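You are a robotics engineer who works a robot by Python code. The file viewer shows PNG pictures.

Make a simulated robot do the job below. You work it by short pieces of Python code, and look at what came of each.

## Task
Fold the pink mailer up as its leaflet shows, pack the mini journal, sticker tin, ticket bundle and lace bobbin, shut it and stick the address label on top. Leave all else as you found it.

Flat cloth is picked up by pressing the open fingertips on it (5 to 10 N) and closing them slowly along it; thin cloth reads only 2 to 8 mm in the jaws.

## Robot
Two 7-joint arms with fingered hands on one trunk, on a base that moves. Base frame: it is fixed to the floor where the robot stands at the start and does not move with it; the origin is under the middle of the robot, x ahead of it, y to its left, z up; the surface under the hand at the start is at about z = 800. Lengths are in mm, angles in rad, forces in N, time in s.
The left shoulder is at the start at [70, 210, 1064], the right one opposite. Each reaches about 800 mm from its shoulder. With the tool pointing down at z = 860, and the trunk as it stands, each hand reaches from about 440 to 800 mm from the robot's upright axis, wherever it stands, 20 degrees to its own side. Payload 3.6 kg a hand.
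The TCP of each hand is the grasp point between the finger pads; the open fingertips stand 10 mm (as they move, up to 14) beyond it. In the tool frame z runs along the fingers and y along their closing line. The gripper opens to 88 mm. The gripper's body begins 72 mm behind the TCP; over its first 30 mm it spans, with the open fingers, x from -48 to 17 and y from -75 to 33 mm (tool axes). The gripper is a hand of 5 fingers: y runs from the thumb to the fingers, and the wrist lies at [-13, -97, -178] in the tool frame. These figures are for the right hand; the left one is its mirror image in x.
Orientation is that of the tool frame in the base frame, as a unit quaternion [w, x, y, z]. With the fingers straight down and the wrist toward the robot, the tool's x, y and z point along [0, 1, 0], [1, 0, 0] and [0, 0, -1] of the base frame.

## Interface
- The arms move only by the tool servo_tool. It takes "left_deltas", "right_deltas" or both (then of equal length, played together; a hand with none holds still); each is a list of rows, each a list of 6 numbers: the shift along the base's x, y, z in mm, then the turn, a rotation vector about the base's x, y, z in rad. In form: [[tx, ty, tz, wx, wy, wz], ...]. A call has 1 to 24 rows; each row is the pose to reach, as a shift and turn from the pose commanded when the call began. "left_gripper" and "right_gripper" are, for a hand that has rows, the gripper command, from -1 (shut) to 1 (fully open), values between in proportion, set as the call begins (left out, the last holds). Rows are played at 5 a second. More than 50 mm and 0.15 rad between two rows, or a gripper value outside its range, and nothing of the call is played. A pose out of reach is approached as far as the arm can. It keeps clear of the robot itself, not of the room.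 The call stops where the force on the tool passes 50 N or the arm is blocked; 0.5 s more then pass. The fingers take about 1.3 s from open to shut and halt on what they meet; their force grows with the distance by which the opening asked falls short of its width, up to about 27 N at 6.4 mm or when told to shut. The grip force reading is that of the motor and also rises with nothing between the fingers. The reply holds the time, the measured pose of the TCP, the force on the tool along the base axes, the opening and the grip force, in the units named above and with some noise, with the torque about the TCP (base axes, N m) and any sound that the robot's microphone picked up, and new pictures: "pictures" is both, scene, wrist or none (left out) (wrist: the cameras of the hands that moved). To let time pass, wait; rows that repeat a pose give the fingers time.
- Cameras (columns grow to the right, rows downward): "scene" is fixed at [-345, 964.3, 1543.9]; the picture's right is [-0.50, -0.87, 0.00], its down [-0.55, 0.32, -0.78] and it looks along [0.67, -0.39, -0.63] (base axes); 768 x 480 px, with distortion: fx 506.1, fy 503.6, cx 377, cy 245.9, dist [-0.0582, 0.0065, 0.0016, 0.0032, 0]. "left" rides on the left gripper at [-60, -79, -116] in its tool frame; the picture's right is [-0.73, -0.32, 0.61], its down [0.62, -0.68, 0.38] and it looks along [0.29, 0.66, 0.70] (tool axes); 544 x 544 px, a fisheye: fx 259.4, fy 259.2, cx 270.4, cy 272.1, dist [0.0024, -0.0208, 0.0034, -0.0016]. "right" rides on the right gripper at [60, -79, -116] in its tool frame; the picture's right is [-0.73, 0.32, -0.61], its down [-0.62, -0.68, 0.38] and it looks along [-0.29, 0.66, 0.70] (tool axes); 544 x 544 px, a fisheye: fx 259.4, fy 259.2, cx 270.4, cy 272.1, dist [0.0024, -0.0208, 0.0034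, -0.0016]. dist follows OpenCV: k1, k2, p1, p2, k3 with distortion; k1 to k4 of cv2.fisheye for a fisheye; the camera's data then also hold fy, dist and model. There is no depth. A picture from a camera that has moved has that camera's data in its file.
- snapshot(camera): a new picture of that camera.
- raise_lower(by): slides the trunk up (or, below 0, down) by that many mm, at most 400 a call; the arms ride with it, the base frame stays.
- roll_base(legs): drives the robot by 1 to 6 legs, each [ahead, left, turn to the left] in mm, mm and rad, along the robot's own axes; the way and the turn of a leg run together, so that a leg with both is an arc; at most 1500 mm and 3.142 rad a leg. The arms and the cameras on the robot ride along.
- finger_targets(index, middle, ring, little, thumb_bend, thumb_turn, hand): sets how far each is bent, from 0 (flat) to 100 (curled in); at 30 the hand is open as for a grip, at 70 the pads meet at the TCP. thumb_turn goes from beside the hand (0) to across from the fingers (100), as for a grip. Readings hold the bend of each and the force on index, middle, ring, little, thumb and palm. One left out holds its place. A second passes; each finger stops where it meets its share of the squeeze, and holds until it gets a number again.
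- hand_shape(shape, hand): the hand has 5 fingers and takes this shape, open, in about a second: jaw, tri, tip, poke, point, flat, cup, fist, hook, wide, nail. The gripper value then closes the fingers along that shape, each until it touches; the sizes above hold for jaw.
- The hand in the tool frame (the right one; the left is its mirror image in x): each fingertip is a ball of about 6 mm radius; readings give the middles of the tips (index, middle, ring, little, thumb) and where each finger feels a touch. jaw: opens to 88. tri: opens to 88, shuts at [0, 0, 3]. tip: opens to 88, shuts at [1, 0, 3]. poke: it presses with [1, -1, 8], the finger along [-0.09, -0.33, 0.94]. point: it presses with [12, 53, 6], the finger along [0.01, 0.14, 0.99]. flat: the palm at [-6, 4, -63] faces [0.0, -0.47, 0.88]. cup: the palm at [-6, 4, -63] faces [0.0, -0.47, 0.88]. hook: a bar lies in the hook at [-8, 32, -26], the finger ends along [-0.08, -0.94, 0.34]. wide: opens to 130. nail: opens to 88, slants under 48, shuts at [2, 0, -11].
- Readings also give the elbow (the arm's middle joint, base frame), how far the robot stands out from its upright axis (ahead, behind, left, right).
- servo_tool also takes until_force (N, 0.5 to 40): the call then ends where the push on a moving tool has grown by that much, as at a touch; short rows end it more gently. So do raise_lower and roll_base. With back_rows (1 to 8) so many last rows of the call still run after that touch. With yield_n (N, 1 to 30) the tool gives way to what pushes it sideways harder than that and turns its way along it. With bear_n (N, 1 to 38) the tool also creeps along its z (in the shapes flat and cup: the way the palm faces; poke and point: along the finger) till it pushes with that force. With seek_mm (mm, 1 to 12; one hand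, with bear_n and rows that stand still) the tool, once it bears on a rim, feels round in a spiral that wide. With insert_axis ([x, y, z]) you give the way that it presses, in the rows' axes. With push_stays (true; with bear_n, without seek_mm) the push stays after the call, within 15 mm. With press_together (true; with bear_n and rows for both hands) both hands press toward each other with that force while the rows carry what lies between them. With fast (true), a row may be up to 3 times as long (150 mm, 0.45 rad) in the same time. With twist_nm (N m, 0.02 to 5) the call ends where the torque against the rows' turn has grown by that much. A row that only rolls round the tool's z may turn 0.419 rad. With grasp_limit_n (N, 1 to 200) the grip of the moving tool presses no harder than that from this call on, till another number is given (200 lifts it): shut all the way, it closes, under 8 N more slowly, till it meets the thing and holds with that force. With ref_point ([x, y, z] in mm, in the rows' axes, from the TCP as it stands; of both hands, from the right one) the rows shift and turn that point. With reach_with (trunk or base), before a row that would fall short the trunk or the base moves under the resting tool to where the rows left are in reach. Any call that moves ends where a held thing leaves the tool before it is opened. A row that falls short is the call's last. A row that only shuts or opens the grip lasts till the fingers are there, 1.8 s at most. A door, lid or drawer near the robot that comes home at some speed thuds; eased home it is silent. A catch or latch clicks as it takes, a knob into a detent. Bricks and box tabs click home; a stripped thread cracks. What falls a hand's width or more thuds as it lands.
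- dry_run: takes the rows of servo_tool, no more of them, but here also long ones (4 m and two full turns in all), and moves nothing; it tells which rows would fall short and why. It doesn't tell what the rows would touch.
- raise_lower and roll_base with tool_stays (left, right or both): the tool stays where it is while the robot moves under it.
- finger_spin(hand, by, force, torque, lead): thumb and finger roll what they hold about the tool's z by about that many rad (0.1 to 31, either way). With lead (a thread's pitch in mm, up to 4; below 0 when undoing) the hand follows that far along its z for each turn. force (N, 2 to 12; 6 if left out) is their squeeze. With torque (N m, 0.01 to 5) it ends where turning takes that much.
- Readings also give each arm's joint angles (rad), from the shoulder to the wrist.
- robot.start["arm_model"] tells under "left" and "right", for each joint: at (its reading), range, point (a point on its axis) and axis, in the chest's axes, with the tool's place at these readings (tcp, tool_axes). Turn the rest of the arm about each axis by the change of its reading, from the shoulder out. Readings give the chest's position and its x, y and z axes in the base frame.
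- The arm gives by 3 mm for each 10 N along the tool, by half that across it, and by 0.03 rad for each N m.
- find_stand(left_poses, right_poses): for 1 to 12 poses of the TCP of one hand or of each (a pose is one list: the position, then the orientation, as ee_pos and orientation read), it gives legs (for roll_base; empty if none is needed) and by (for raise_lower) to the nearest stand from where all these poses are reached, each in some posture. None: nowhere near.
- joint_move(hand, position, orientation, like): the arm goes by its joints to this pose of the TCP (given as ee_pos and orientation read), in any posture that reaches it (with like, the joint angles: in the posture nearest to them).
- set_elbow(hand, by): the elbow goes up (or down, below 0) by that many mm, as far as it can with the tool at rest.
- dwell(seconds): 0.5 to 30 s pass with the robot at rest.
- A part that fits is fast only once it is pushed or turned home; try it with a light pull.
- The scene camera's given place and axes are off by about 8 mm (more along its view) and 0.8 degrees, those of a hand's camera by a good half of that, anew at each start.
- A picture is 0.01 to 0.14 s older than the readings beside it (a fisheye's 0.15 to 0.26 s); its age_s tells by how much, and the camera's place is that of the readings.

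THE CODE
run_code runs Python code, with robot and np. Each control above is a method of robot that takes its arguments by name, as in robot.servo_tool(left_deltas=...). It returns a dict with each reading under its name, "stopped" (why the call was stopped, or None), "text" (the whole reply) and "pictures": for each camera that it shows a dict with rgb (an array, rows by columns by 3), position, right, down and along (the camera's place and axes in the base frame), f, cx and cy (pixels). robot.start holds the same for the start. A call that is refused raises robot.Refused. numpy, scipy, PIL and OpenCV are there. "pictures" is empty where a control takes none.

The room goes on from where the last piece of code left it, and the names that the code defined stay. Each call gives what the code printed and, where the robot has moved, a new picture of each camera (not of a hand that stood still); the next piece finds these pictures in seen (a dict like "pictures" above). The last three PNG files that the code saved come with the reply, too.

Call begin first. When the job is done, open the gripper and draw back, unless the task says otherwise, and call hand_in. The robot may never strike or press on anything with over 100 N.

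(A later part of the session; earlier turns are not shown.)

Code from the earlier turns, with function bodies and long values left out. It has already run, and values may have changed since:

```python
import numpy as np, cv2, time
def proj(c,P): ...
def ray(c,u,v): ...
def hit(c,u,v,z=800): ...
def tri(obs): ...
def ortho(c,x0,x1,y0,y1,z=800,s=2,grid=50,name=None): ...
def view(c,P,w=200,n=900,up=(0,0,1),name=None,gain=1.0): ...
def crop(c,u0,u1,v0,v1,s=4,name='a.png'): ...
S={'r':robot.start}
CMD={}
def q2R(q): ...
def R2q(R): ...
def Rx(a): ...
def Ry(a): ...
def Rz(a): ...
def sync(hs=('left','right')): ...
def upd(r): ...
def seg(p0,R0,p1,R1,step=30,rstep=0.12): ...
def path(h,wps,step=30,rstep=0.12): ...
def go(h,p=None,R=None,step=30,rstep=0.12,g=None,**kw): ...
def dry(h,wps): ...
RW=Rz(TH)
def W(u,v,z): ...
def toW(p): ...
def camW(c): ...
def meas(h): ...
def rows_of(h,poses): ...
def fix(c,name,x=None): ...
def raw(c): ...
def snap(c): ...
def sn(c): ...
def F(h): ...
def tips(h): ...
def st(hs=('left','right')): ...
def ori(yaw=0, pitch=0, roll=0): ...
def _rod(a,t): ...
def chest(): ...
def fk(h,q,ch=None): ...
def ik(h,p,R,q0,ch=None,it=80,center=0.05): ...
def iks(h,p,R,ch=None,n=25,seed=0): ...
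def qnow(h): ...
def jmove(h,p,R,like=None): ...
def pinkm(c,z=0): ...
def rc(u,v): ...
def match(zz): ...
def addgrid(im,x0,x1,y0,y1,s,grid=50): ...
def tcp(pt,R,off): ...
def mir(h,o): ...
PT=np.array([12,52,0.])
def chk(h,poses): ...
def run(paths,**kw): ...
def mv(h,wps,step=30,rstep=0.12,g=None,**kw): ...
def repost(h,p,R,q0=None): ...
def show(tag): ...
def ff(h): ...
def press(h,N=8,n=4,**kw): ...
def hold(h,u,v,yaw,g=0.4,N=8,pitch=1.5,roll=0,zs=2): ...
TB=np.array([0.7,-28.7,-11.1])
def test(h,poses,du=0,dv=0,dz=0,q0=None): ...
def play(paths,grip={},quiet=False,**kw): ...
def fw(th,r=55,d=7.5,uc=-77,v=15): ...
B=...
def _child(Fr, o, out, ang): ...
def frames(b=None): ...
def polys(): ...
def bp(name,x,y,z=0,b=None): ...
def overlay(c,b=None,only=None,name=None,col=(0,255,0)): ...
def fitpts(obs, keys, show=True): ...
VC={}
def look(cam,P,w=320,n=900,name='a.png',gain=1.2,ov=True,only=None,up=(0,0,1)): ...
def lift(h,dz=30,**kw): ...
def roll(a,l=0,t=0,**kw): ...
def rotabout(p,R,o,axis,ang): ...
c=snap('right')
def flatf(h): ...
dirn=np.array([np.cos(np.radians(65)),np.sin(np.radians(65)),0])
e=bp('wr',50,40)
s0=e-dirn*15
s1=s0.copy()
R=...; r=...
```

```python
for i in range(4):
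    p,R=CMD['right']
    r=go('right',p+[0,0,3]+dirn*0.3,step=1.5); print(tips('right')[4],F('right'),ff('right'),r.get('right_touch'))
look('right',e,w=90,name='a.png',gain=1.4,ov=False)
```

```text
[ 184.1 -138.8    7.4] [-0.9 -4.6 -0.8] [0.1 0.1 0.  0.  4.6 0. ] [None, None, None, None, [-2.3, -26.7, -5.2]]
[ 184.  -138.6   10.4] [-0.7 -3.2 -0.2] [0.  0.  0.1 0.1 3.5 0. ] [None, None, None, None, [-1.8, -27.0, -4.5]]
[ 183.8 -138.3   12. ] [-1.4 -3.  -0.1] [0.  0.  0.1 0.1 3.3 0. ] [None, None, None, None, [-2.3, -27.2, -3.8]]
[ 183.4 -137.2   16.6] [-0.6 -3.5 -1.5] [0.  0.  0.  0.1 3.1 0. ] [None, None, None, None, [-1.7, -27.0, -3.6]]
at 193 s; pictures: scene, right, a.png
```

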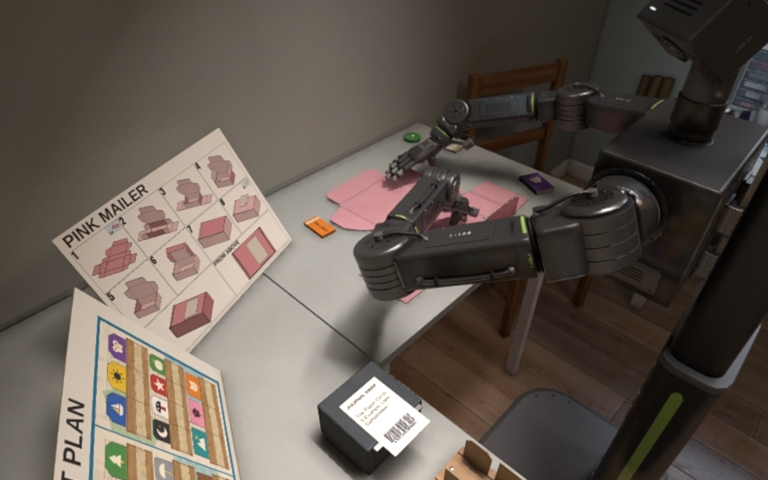

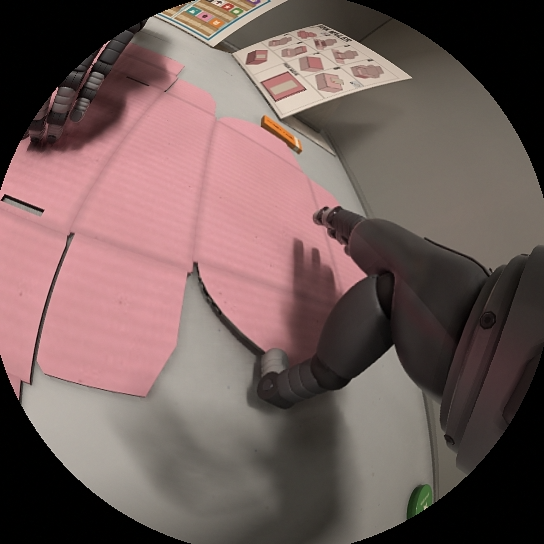

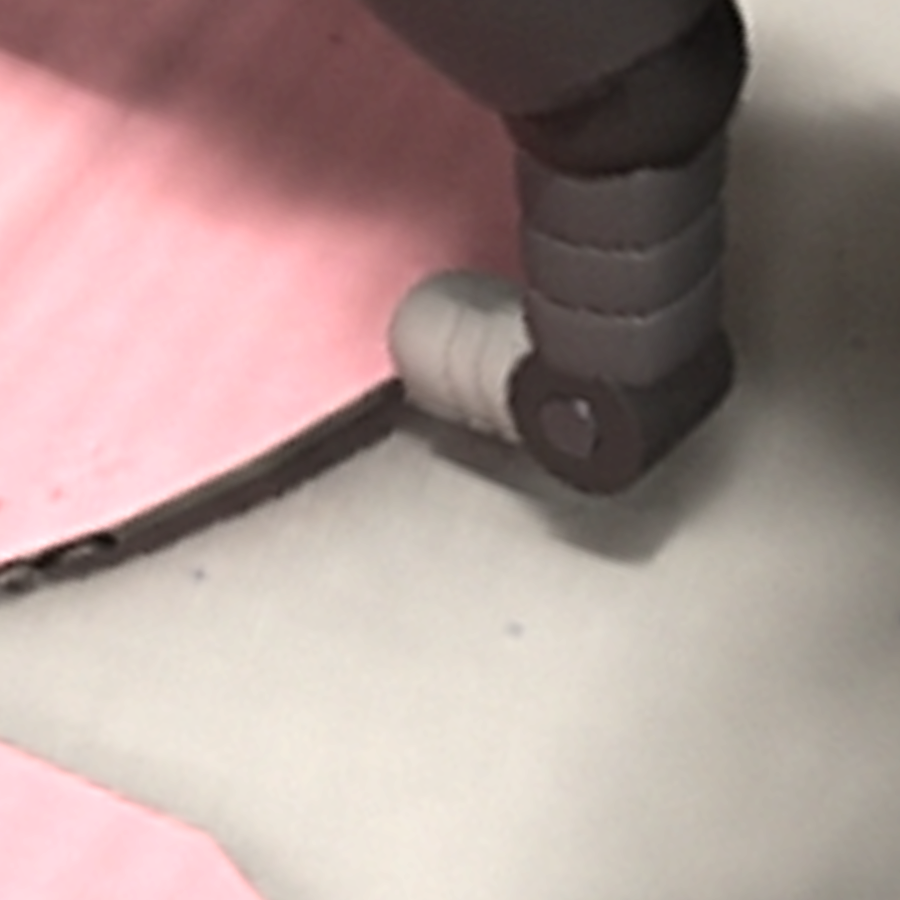

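```python
def ax(d): return [float(a) for a in RW@np.array(d,float)]
O,Rb=frames()['base']; hinge=O+Rb@np.array([72,0,0]); axis=-Rb[:,1]
tot=5
for i in range(4):
    p,R=CMD['right']
    poses=[rotabout(p,R,hinge,axis,a) for a in (1.5,3,4.5,6)]; tot+=6
    r=play({'right':poses},bear_n=2.5,insert_axis=ax(Rb[:,1])); print(tot,tips('right')[4],F('right'),ff('right'),r.get('right_touch'))
    if ff('right')[4]<0.3: break
look('right',[140,-80,20],w=260,name='a.png',gain=1.2)
look('left',[140,-80,20],w=360,name='b.png',gain=1.2)
```

```text
11 [ 183.3 -135.5   29.2] [ 0.5  0.1 -0.2] [0.  0.1 0.1 0.1 0.  0.1] None
at 194 s; pictures: scene, right, a.png, b.png
```

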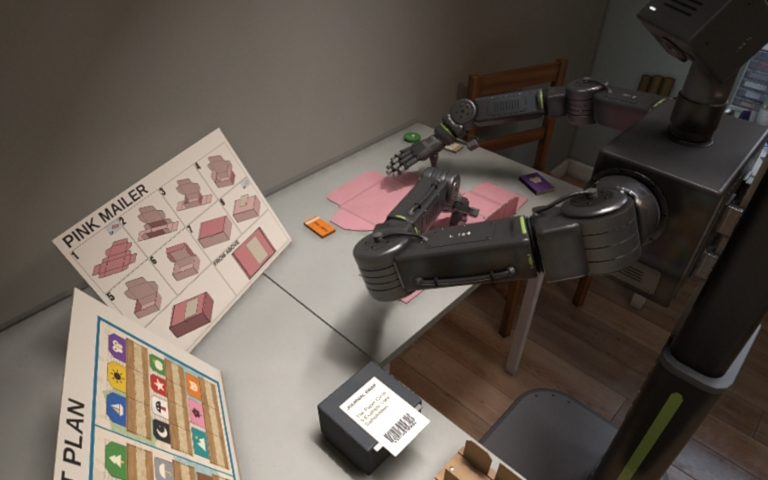

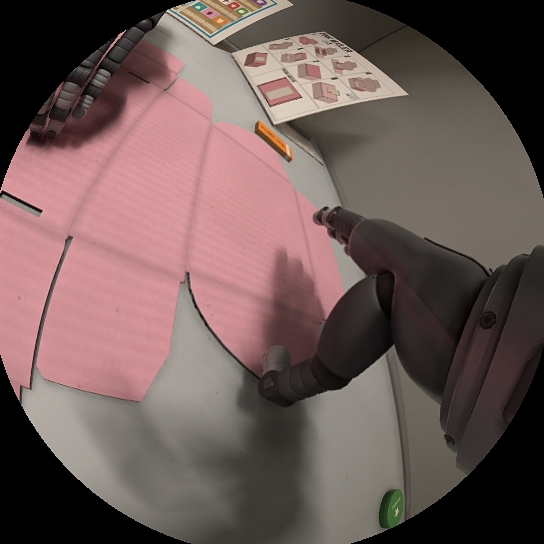

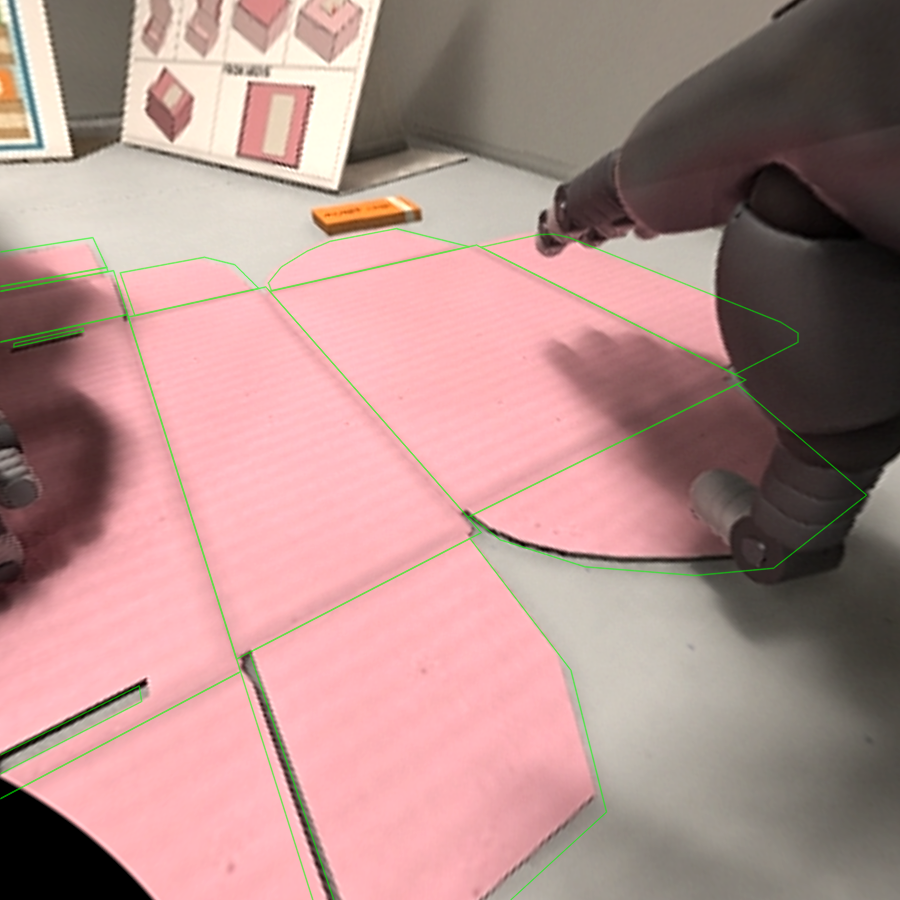

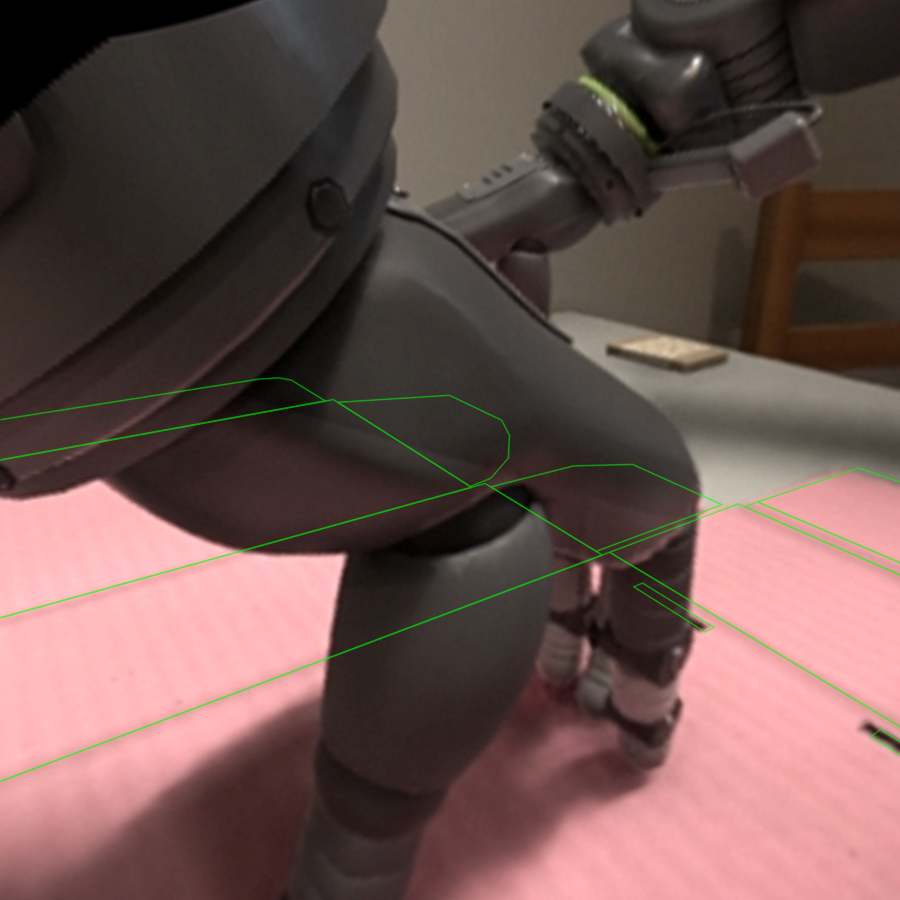

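```python
lift('right',30); mv('right',[([130,-190,120],ori(55,5))])
lift('left',22)
r=upd(robot.roll_base(legs=[[-90,0,0]],tool_stays='left')); sync(); print(r['stopped'],toW(list(r['robot x, y, heading'][:2])+[800])[:2])
R=ori(-87,0)
mv('left',[([-45,0,22],R)],step=10); st(); print(tips('left'))
print(dry('left',[([-180,0,20],R)]))
ortho(snap('right'),-200,350,-300,300,z=1,s=1.6,name='a.png'); look('right',[20,0,0],w=450,name='b.png')
```

```text
STOP: stopped in row 3 (left hand): the held thing left the tool; the commanded pose is now the measured one
None [-544.3    2.4]
left p [-44.4  -1.9  21. ] F [ 0.1 -0.2 -0.1] gap 80.6 ff [0.0, 0.0, 0.0, 0.0, 0.0, 0.1] q [1.16, 0.5, -1.4, 1.56, 1.56, -0.97, -0.59] elb [-213.  337.  218.]
right p [  40.7 -190.8  120.5] F [-0.7 -0.  -0.6] gap 95.5 ff [0.0, 0.0, 0.0, 0.0, 0.0, 0.0] q [1.67, 0.92, -1.83, 1.55, 1.98, -0.72, -0.52] elb [-267. -435.  343.]
[[-46.9 -47.1  17.5]
 [-33.1 -46.   17.3]
 [-18.8 -46.9  21.4]
 [ -5.8 -43.8  35.2]
 [-46.7  44.9  18.8]]
every row is in reach
left fingertips at the last pose, as now bent (base frame): [[235.0, 244.0, 817.0], [248.0, 249.0, 818.0], [262.0, 252.0, 821.0], [274.0, 258.0, 835.0], [211.0, 332.0, 819.0]]
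at 202 s; pictures: scene, right, left, a.png, b.png
```

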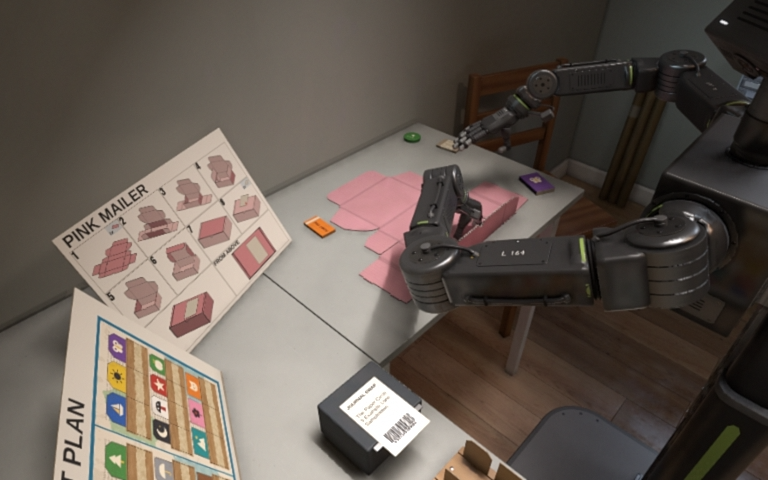

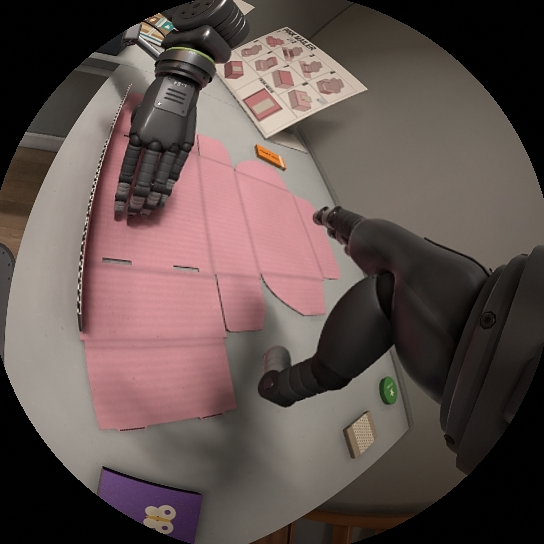

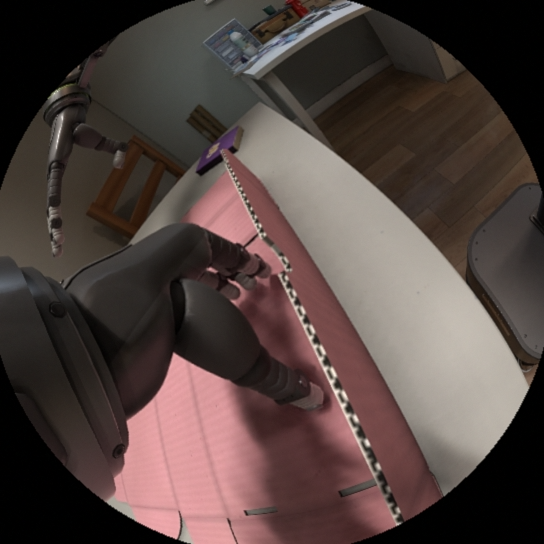

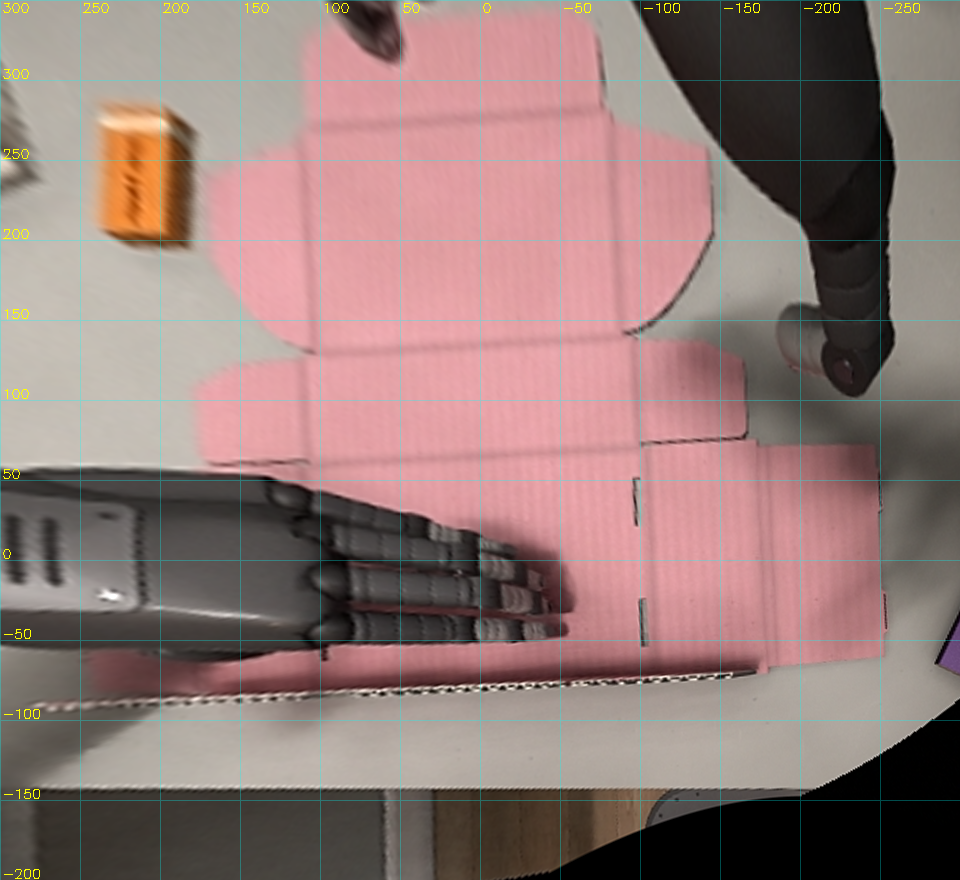

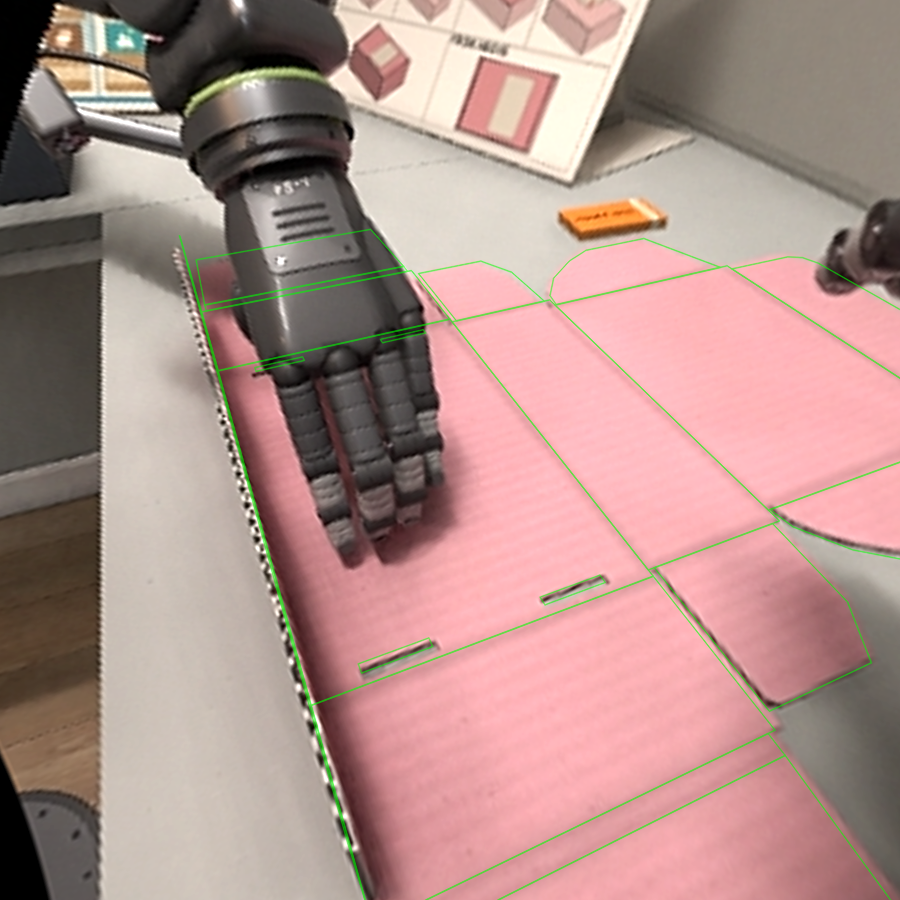

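```python
mv('left',[([-168,3,22],ori(-86,0))],step=7); st('left')
c=snap('right'); ortho(c,-250,300,-300,300,z=1,s=1.6,name='a.png')
```

```text
left p [-170.2    4.3   22.7] F [ 0.1 -0.3  0.2] gap 80.4 ff [0.0, 0.1, 0.0, 0.0, 0.1, 0.1] q [1.1, 0.68, -1.48, 2.09, 1.25, -0.93, -0.15] elb [-245.  385.  213.]
at 207 s; pictures: scene, left, a.png
```

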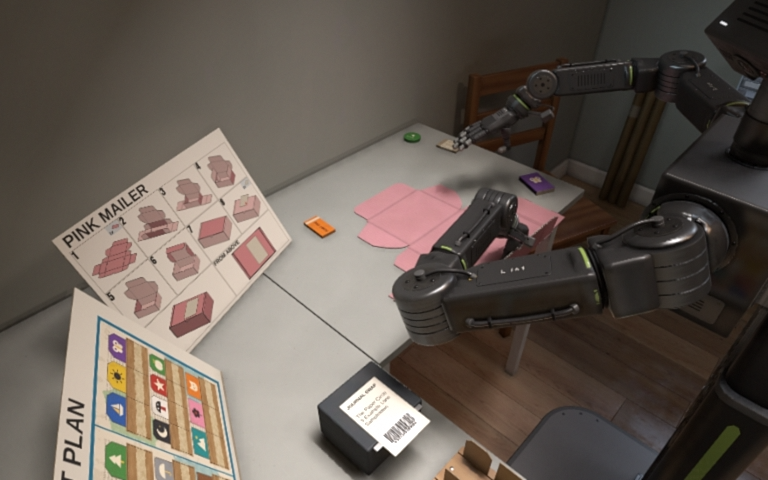

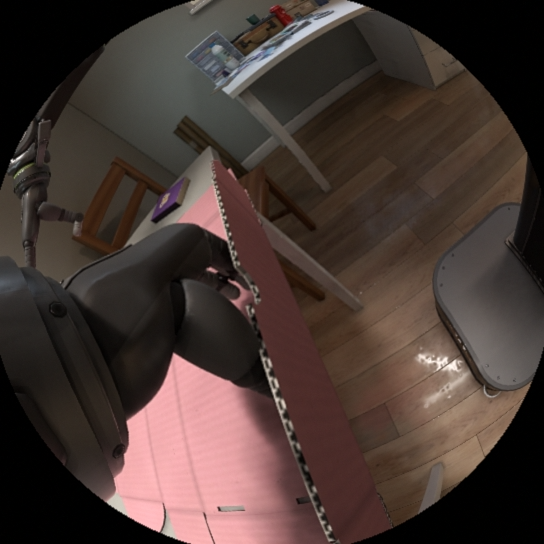

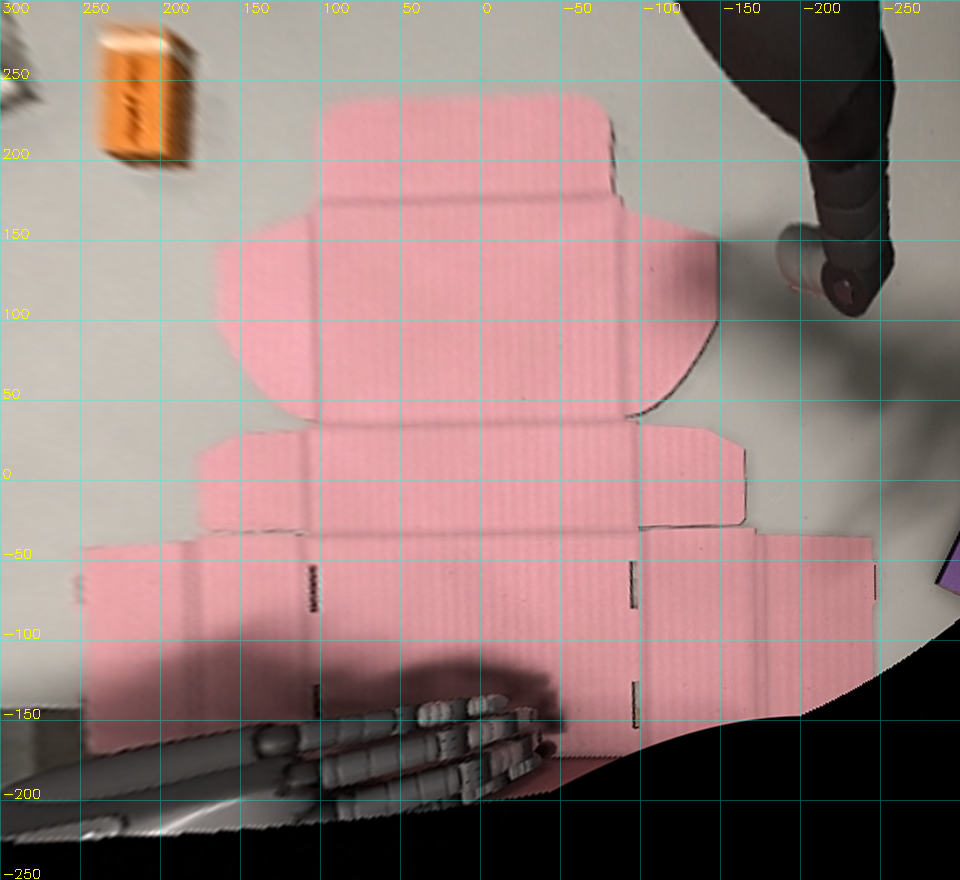

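```python
mv('left',[([-181,3,22],ori(-86,0))],step=5)
mv('left',[([-177,3,18],ori(-86,1))],step=5)
B.update(u=-117,v=5,yaw=0.8,front=90)
R=ori(60,8)
mv('right',[(tcp([50,-170,60],R,TB),R)])
c=snap('right'); ortho(c,-200,250,-250,200,z=1,s=2,name='a.png'); look(c,[0,-60,0],w=300,name='b.png')
st()
```

```text
left p [-176.6    3.1   19.4] F [-0.1  1.1 -0.6] gap 80.4 ff [0.0, 0.1, 0.0, 0.0, 0.0, 0.1] q [1.08, 0.69, -1.48, 2.12, 1.2, -0.91, -0.12] elb [-248.  387.  209.]
right p [  63.7 -144.3   53.1] F [-0.1  0.3  0.3] gap 95.5 ff [0.0, 0.1, 0.1, 0.0, 0.0, 0.0] q [1.45, 0.75, -1.74, 1.36, 2.05, -0.64, -0.73] elb [-234. -393.  290.]
at 210 s; pictures: scene, right, left, a.png, b.png
```

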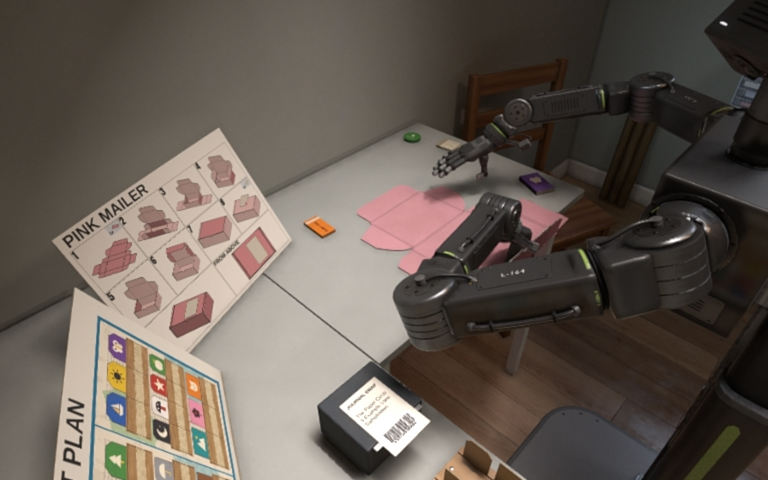

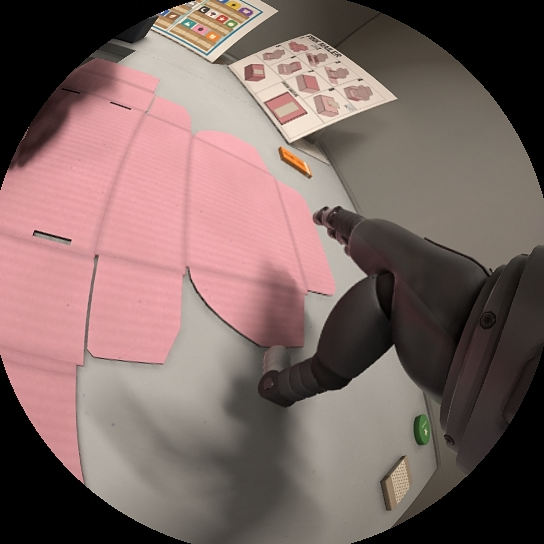

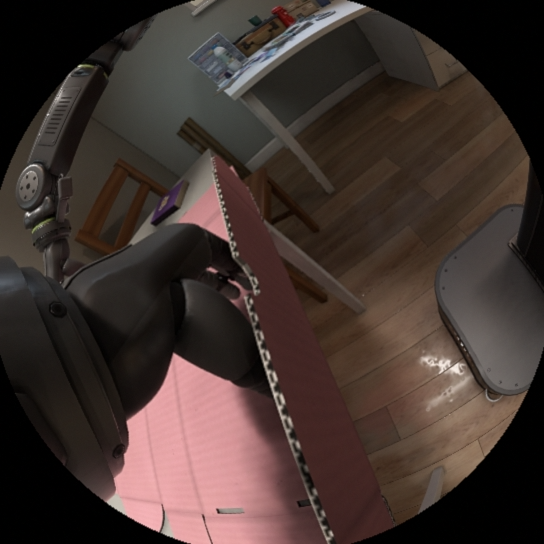

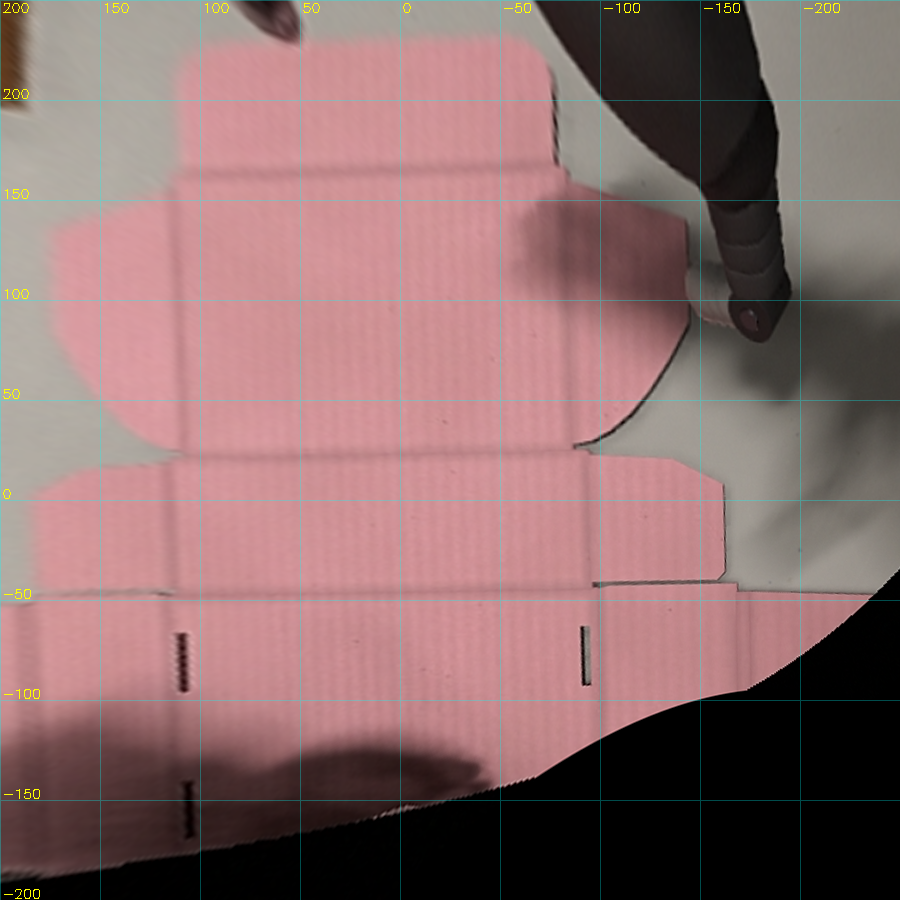

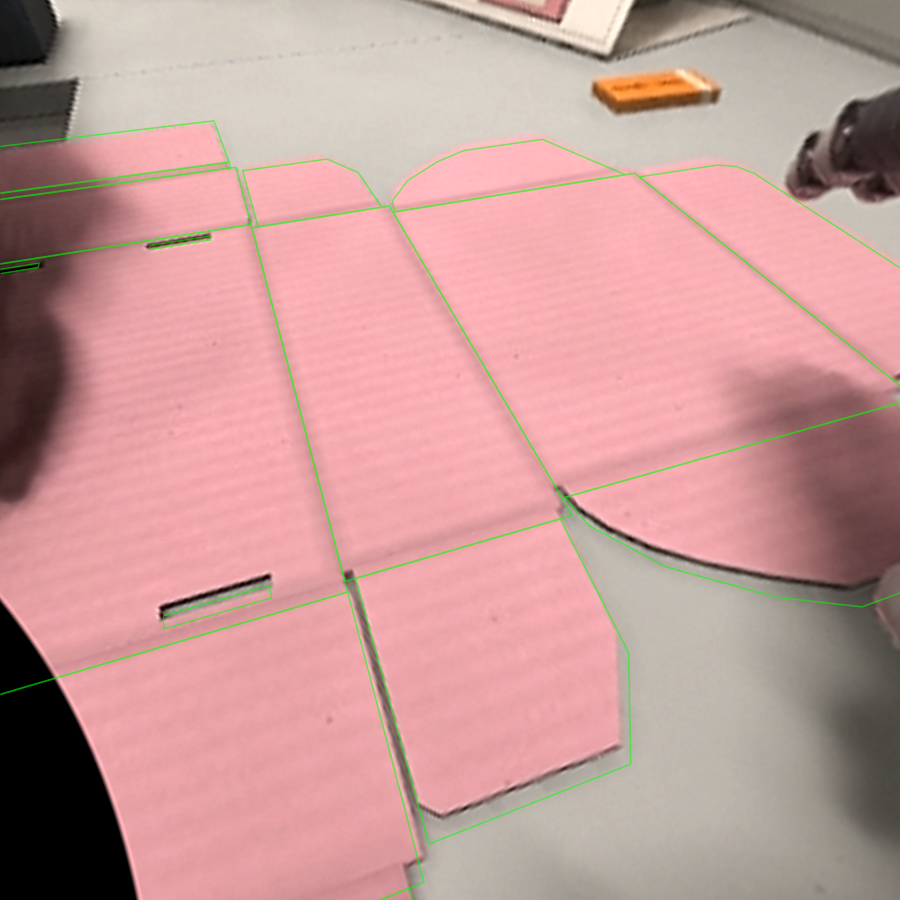

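```python
B.update(u=-118,v=8.5,yaw=1.2)
R=ori(58,16); mv('right',[(tcp([40,-175,60],R,TB),R)])
r=go('left',[-177,3,8],step=1.5,until_force=1.5); st('left'); print(tips('left'))
p,R=CMD['left']
piv=np.array([-144,0,0.])
for i in range(3):
    p,R=CMD['left']
    play({'left':[rotabout(p,R,piv,[0,-1,0],a) for a in (1.3,2.6,4,5)]}); print(meas('left')[0],F('left'),ff('left'))
look('right',[20,-100,20],w=260,name='a.png')
```

```text
left p [-176.1    4.6   12.2] F [-0.2 -0.  -0.9] gap 80.4 ff [0.1, 0.1, 0.0, 0.0, 0.0, 0.0] q [1.07, 0.69, -1.49, 2.1, 1.19, -0.9, -0.13] elb [-251.  387.  210.]
[[-177.9  -38.6    8.8]
 [-163.7  -40.     9.1]
 [-149.7  -39.9   13.2]
 [-136.8  -36.5   27. ]
 [-179.2   51.3    9.5]]
[-177.5    4.4   10.2] [-0.1  0.1  1.3] [0.2 0.3 0.  0.1 1.3 0. ]
[-178.1    3.6    7.2] [-0.1  1.2  2.5] [0.1 1.2 0.  0.  1.4 0. ]
[-179.6    3.4    4.8] [-0.4  0.2  2.7] [0.  0.9 0.1 0.1 1.7 0. ]
at 217 s; pictures: scene, right, left, a.png
```

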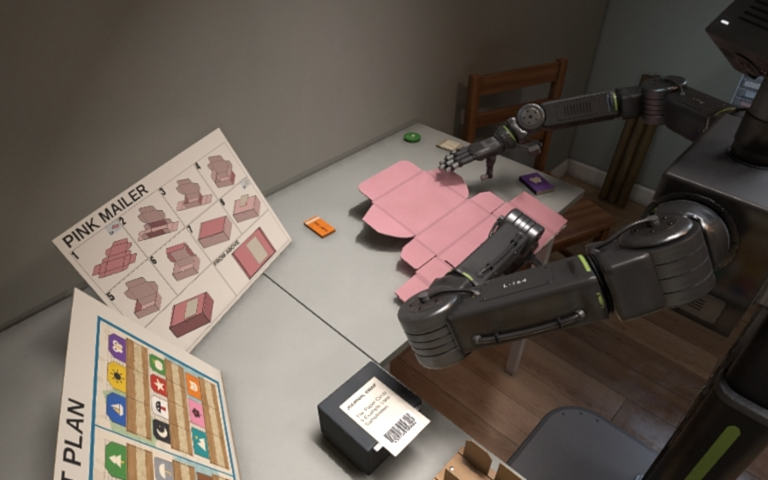

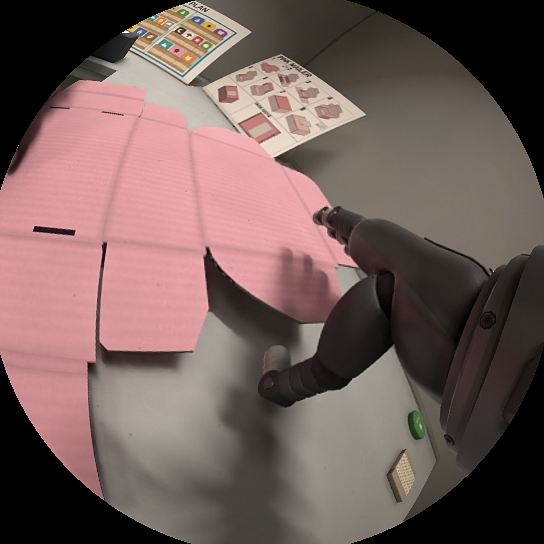

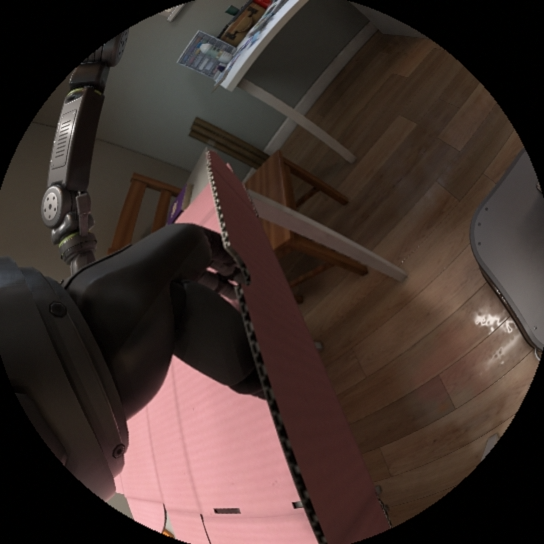

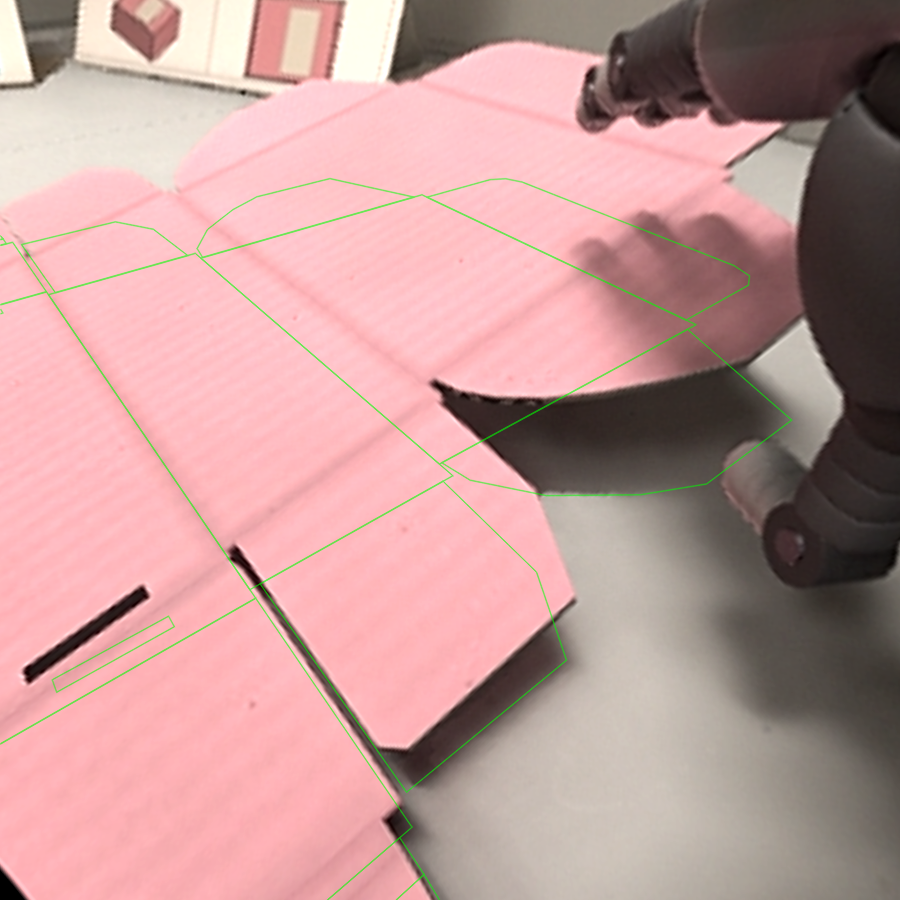

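```python
vc=VC['a']
for z in (20,25,30,35): print(z,hit(vc,432,382,z),hit(vc,748,360,z),hit(vc,232,548,z-12))
R=Ry(-6)@ori(62,15)
mv('right',[(tcp([44,-146,45],R,TB),R),(tcp([44,-146,17],R,TB),R)],step=8); print(ff('right'),tips('right'))
look('right',[40,-120,20],w=160,name='a.png',ov=False)
```

```text
20 [ 35.7 -70.1  20. ] [ 129.5 -126.    20. ] [-42.8 -85.2   8. ]
25 [ 31.7 -75.8  25. ] [ 121.6 -129.3   25. ] [-43.6 -89.8  13. ]
30 [ 27.6 -81.4  30. ] [ 113.6 -132.7   30. ] [-44.4 -94.4  18. ]
35 [ 23.6 -87.1  35. ] [ 105.7 -136.1   35. ] [-45.1 -99.   23. ]
[0.  0.1 0.1 0.  0.1 0.1] [[  77.5  -47.8   60.1]
 [  99.5  -48.8   60.1]
 [ 110.   -64.9   62.6]
 [ 116.6  -90.9   69.4]
 [  42.  -145.3   18.4]]
at 220 s; pictures: scene, right, a.png
```

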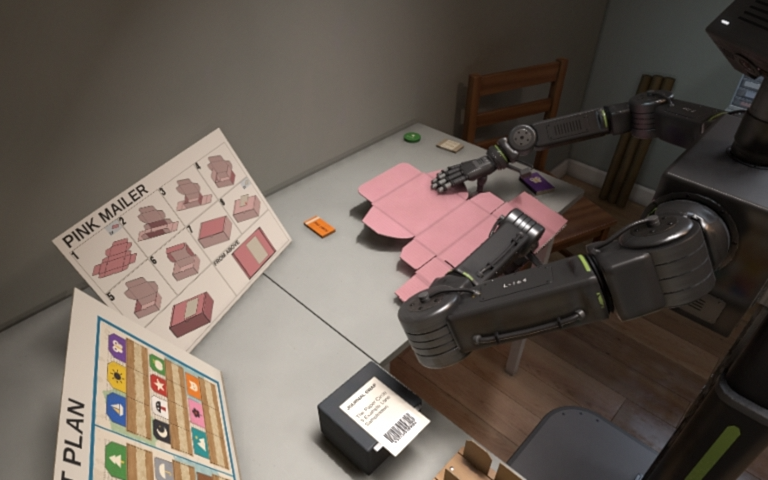

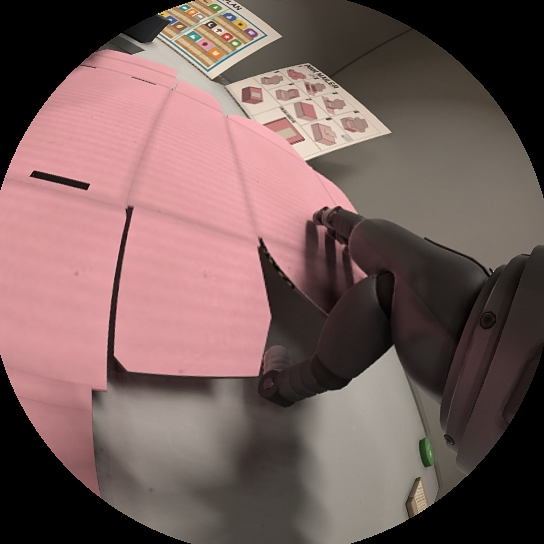

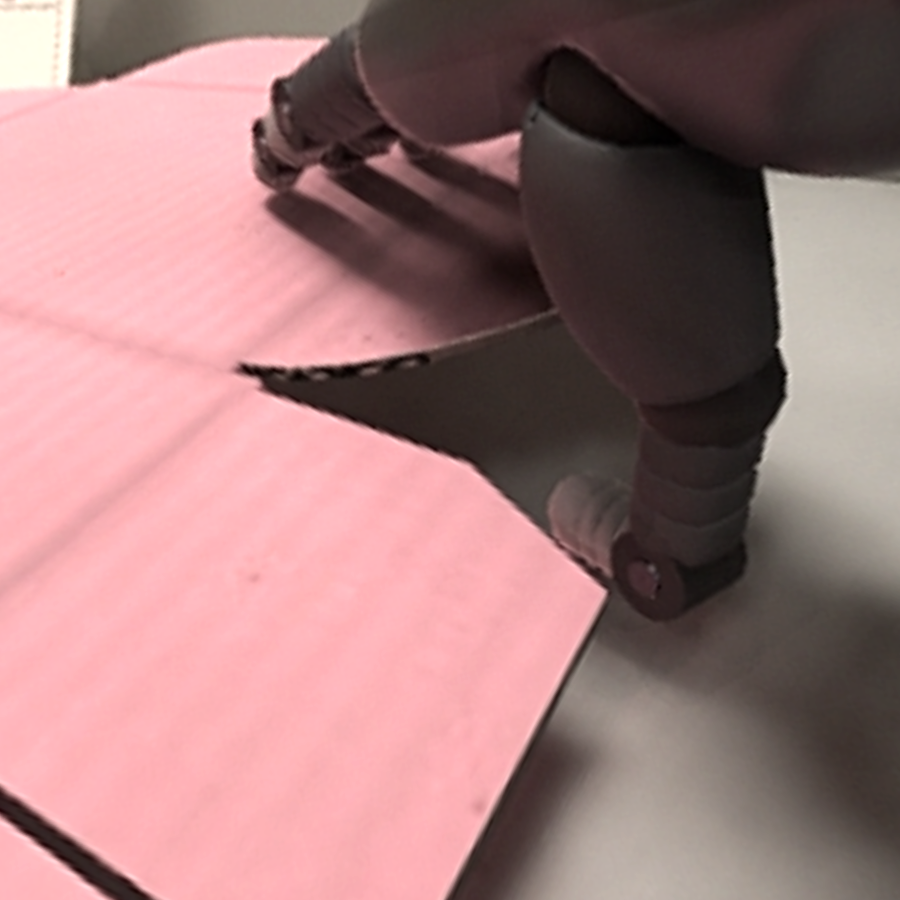

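```python
R=CMD['right'][1]
mv('right',[(tcp([45,-138,27],R,TB),R),(tcp([52,-111,27],R,TB),R)],step=4); print(ff('right'),tips('right')[4],ff('left'))
look('right',[40,-100,30],w=160,name='a.png',ov=False)
for i in range(3):
    p,R=CMD['left']
    play({'left':[rotabout(p,R,piv,[0,-1,0],-a) for a in (1.3,2.6,4,5)]}); print(meas('left')[0],ff('left'),ff('right'))
look('right',[20,-80,20],w=260,name='b.png')
```

```text
[0.  0.1 0.1 0.  0.4 0. ] [  53.9 -113.3   24.9] [0.  0.1 0.1 0.  2.1 0.1]
[-179.3    3.9    7.5] [0.  0.  0.  0.1 0.2 0. ] [0.  0.  0.  0.1 0.3 0. ]
[-177.2    3.8    8.7] [0.  0.  0.  0.  0.1 0.1] [0.  0.1 0.  0.  0.4 0. ]
[-176.1    3.5   11.7] [0. 0. 0. 0. 0. 0.] [0.  0.  0.  0.  0.5 0. ]
at 226 s; pictures: scene, right, left, a.png, b.png
```

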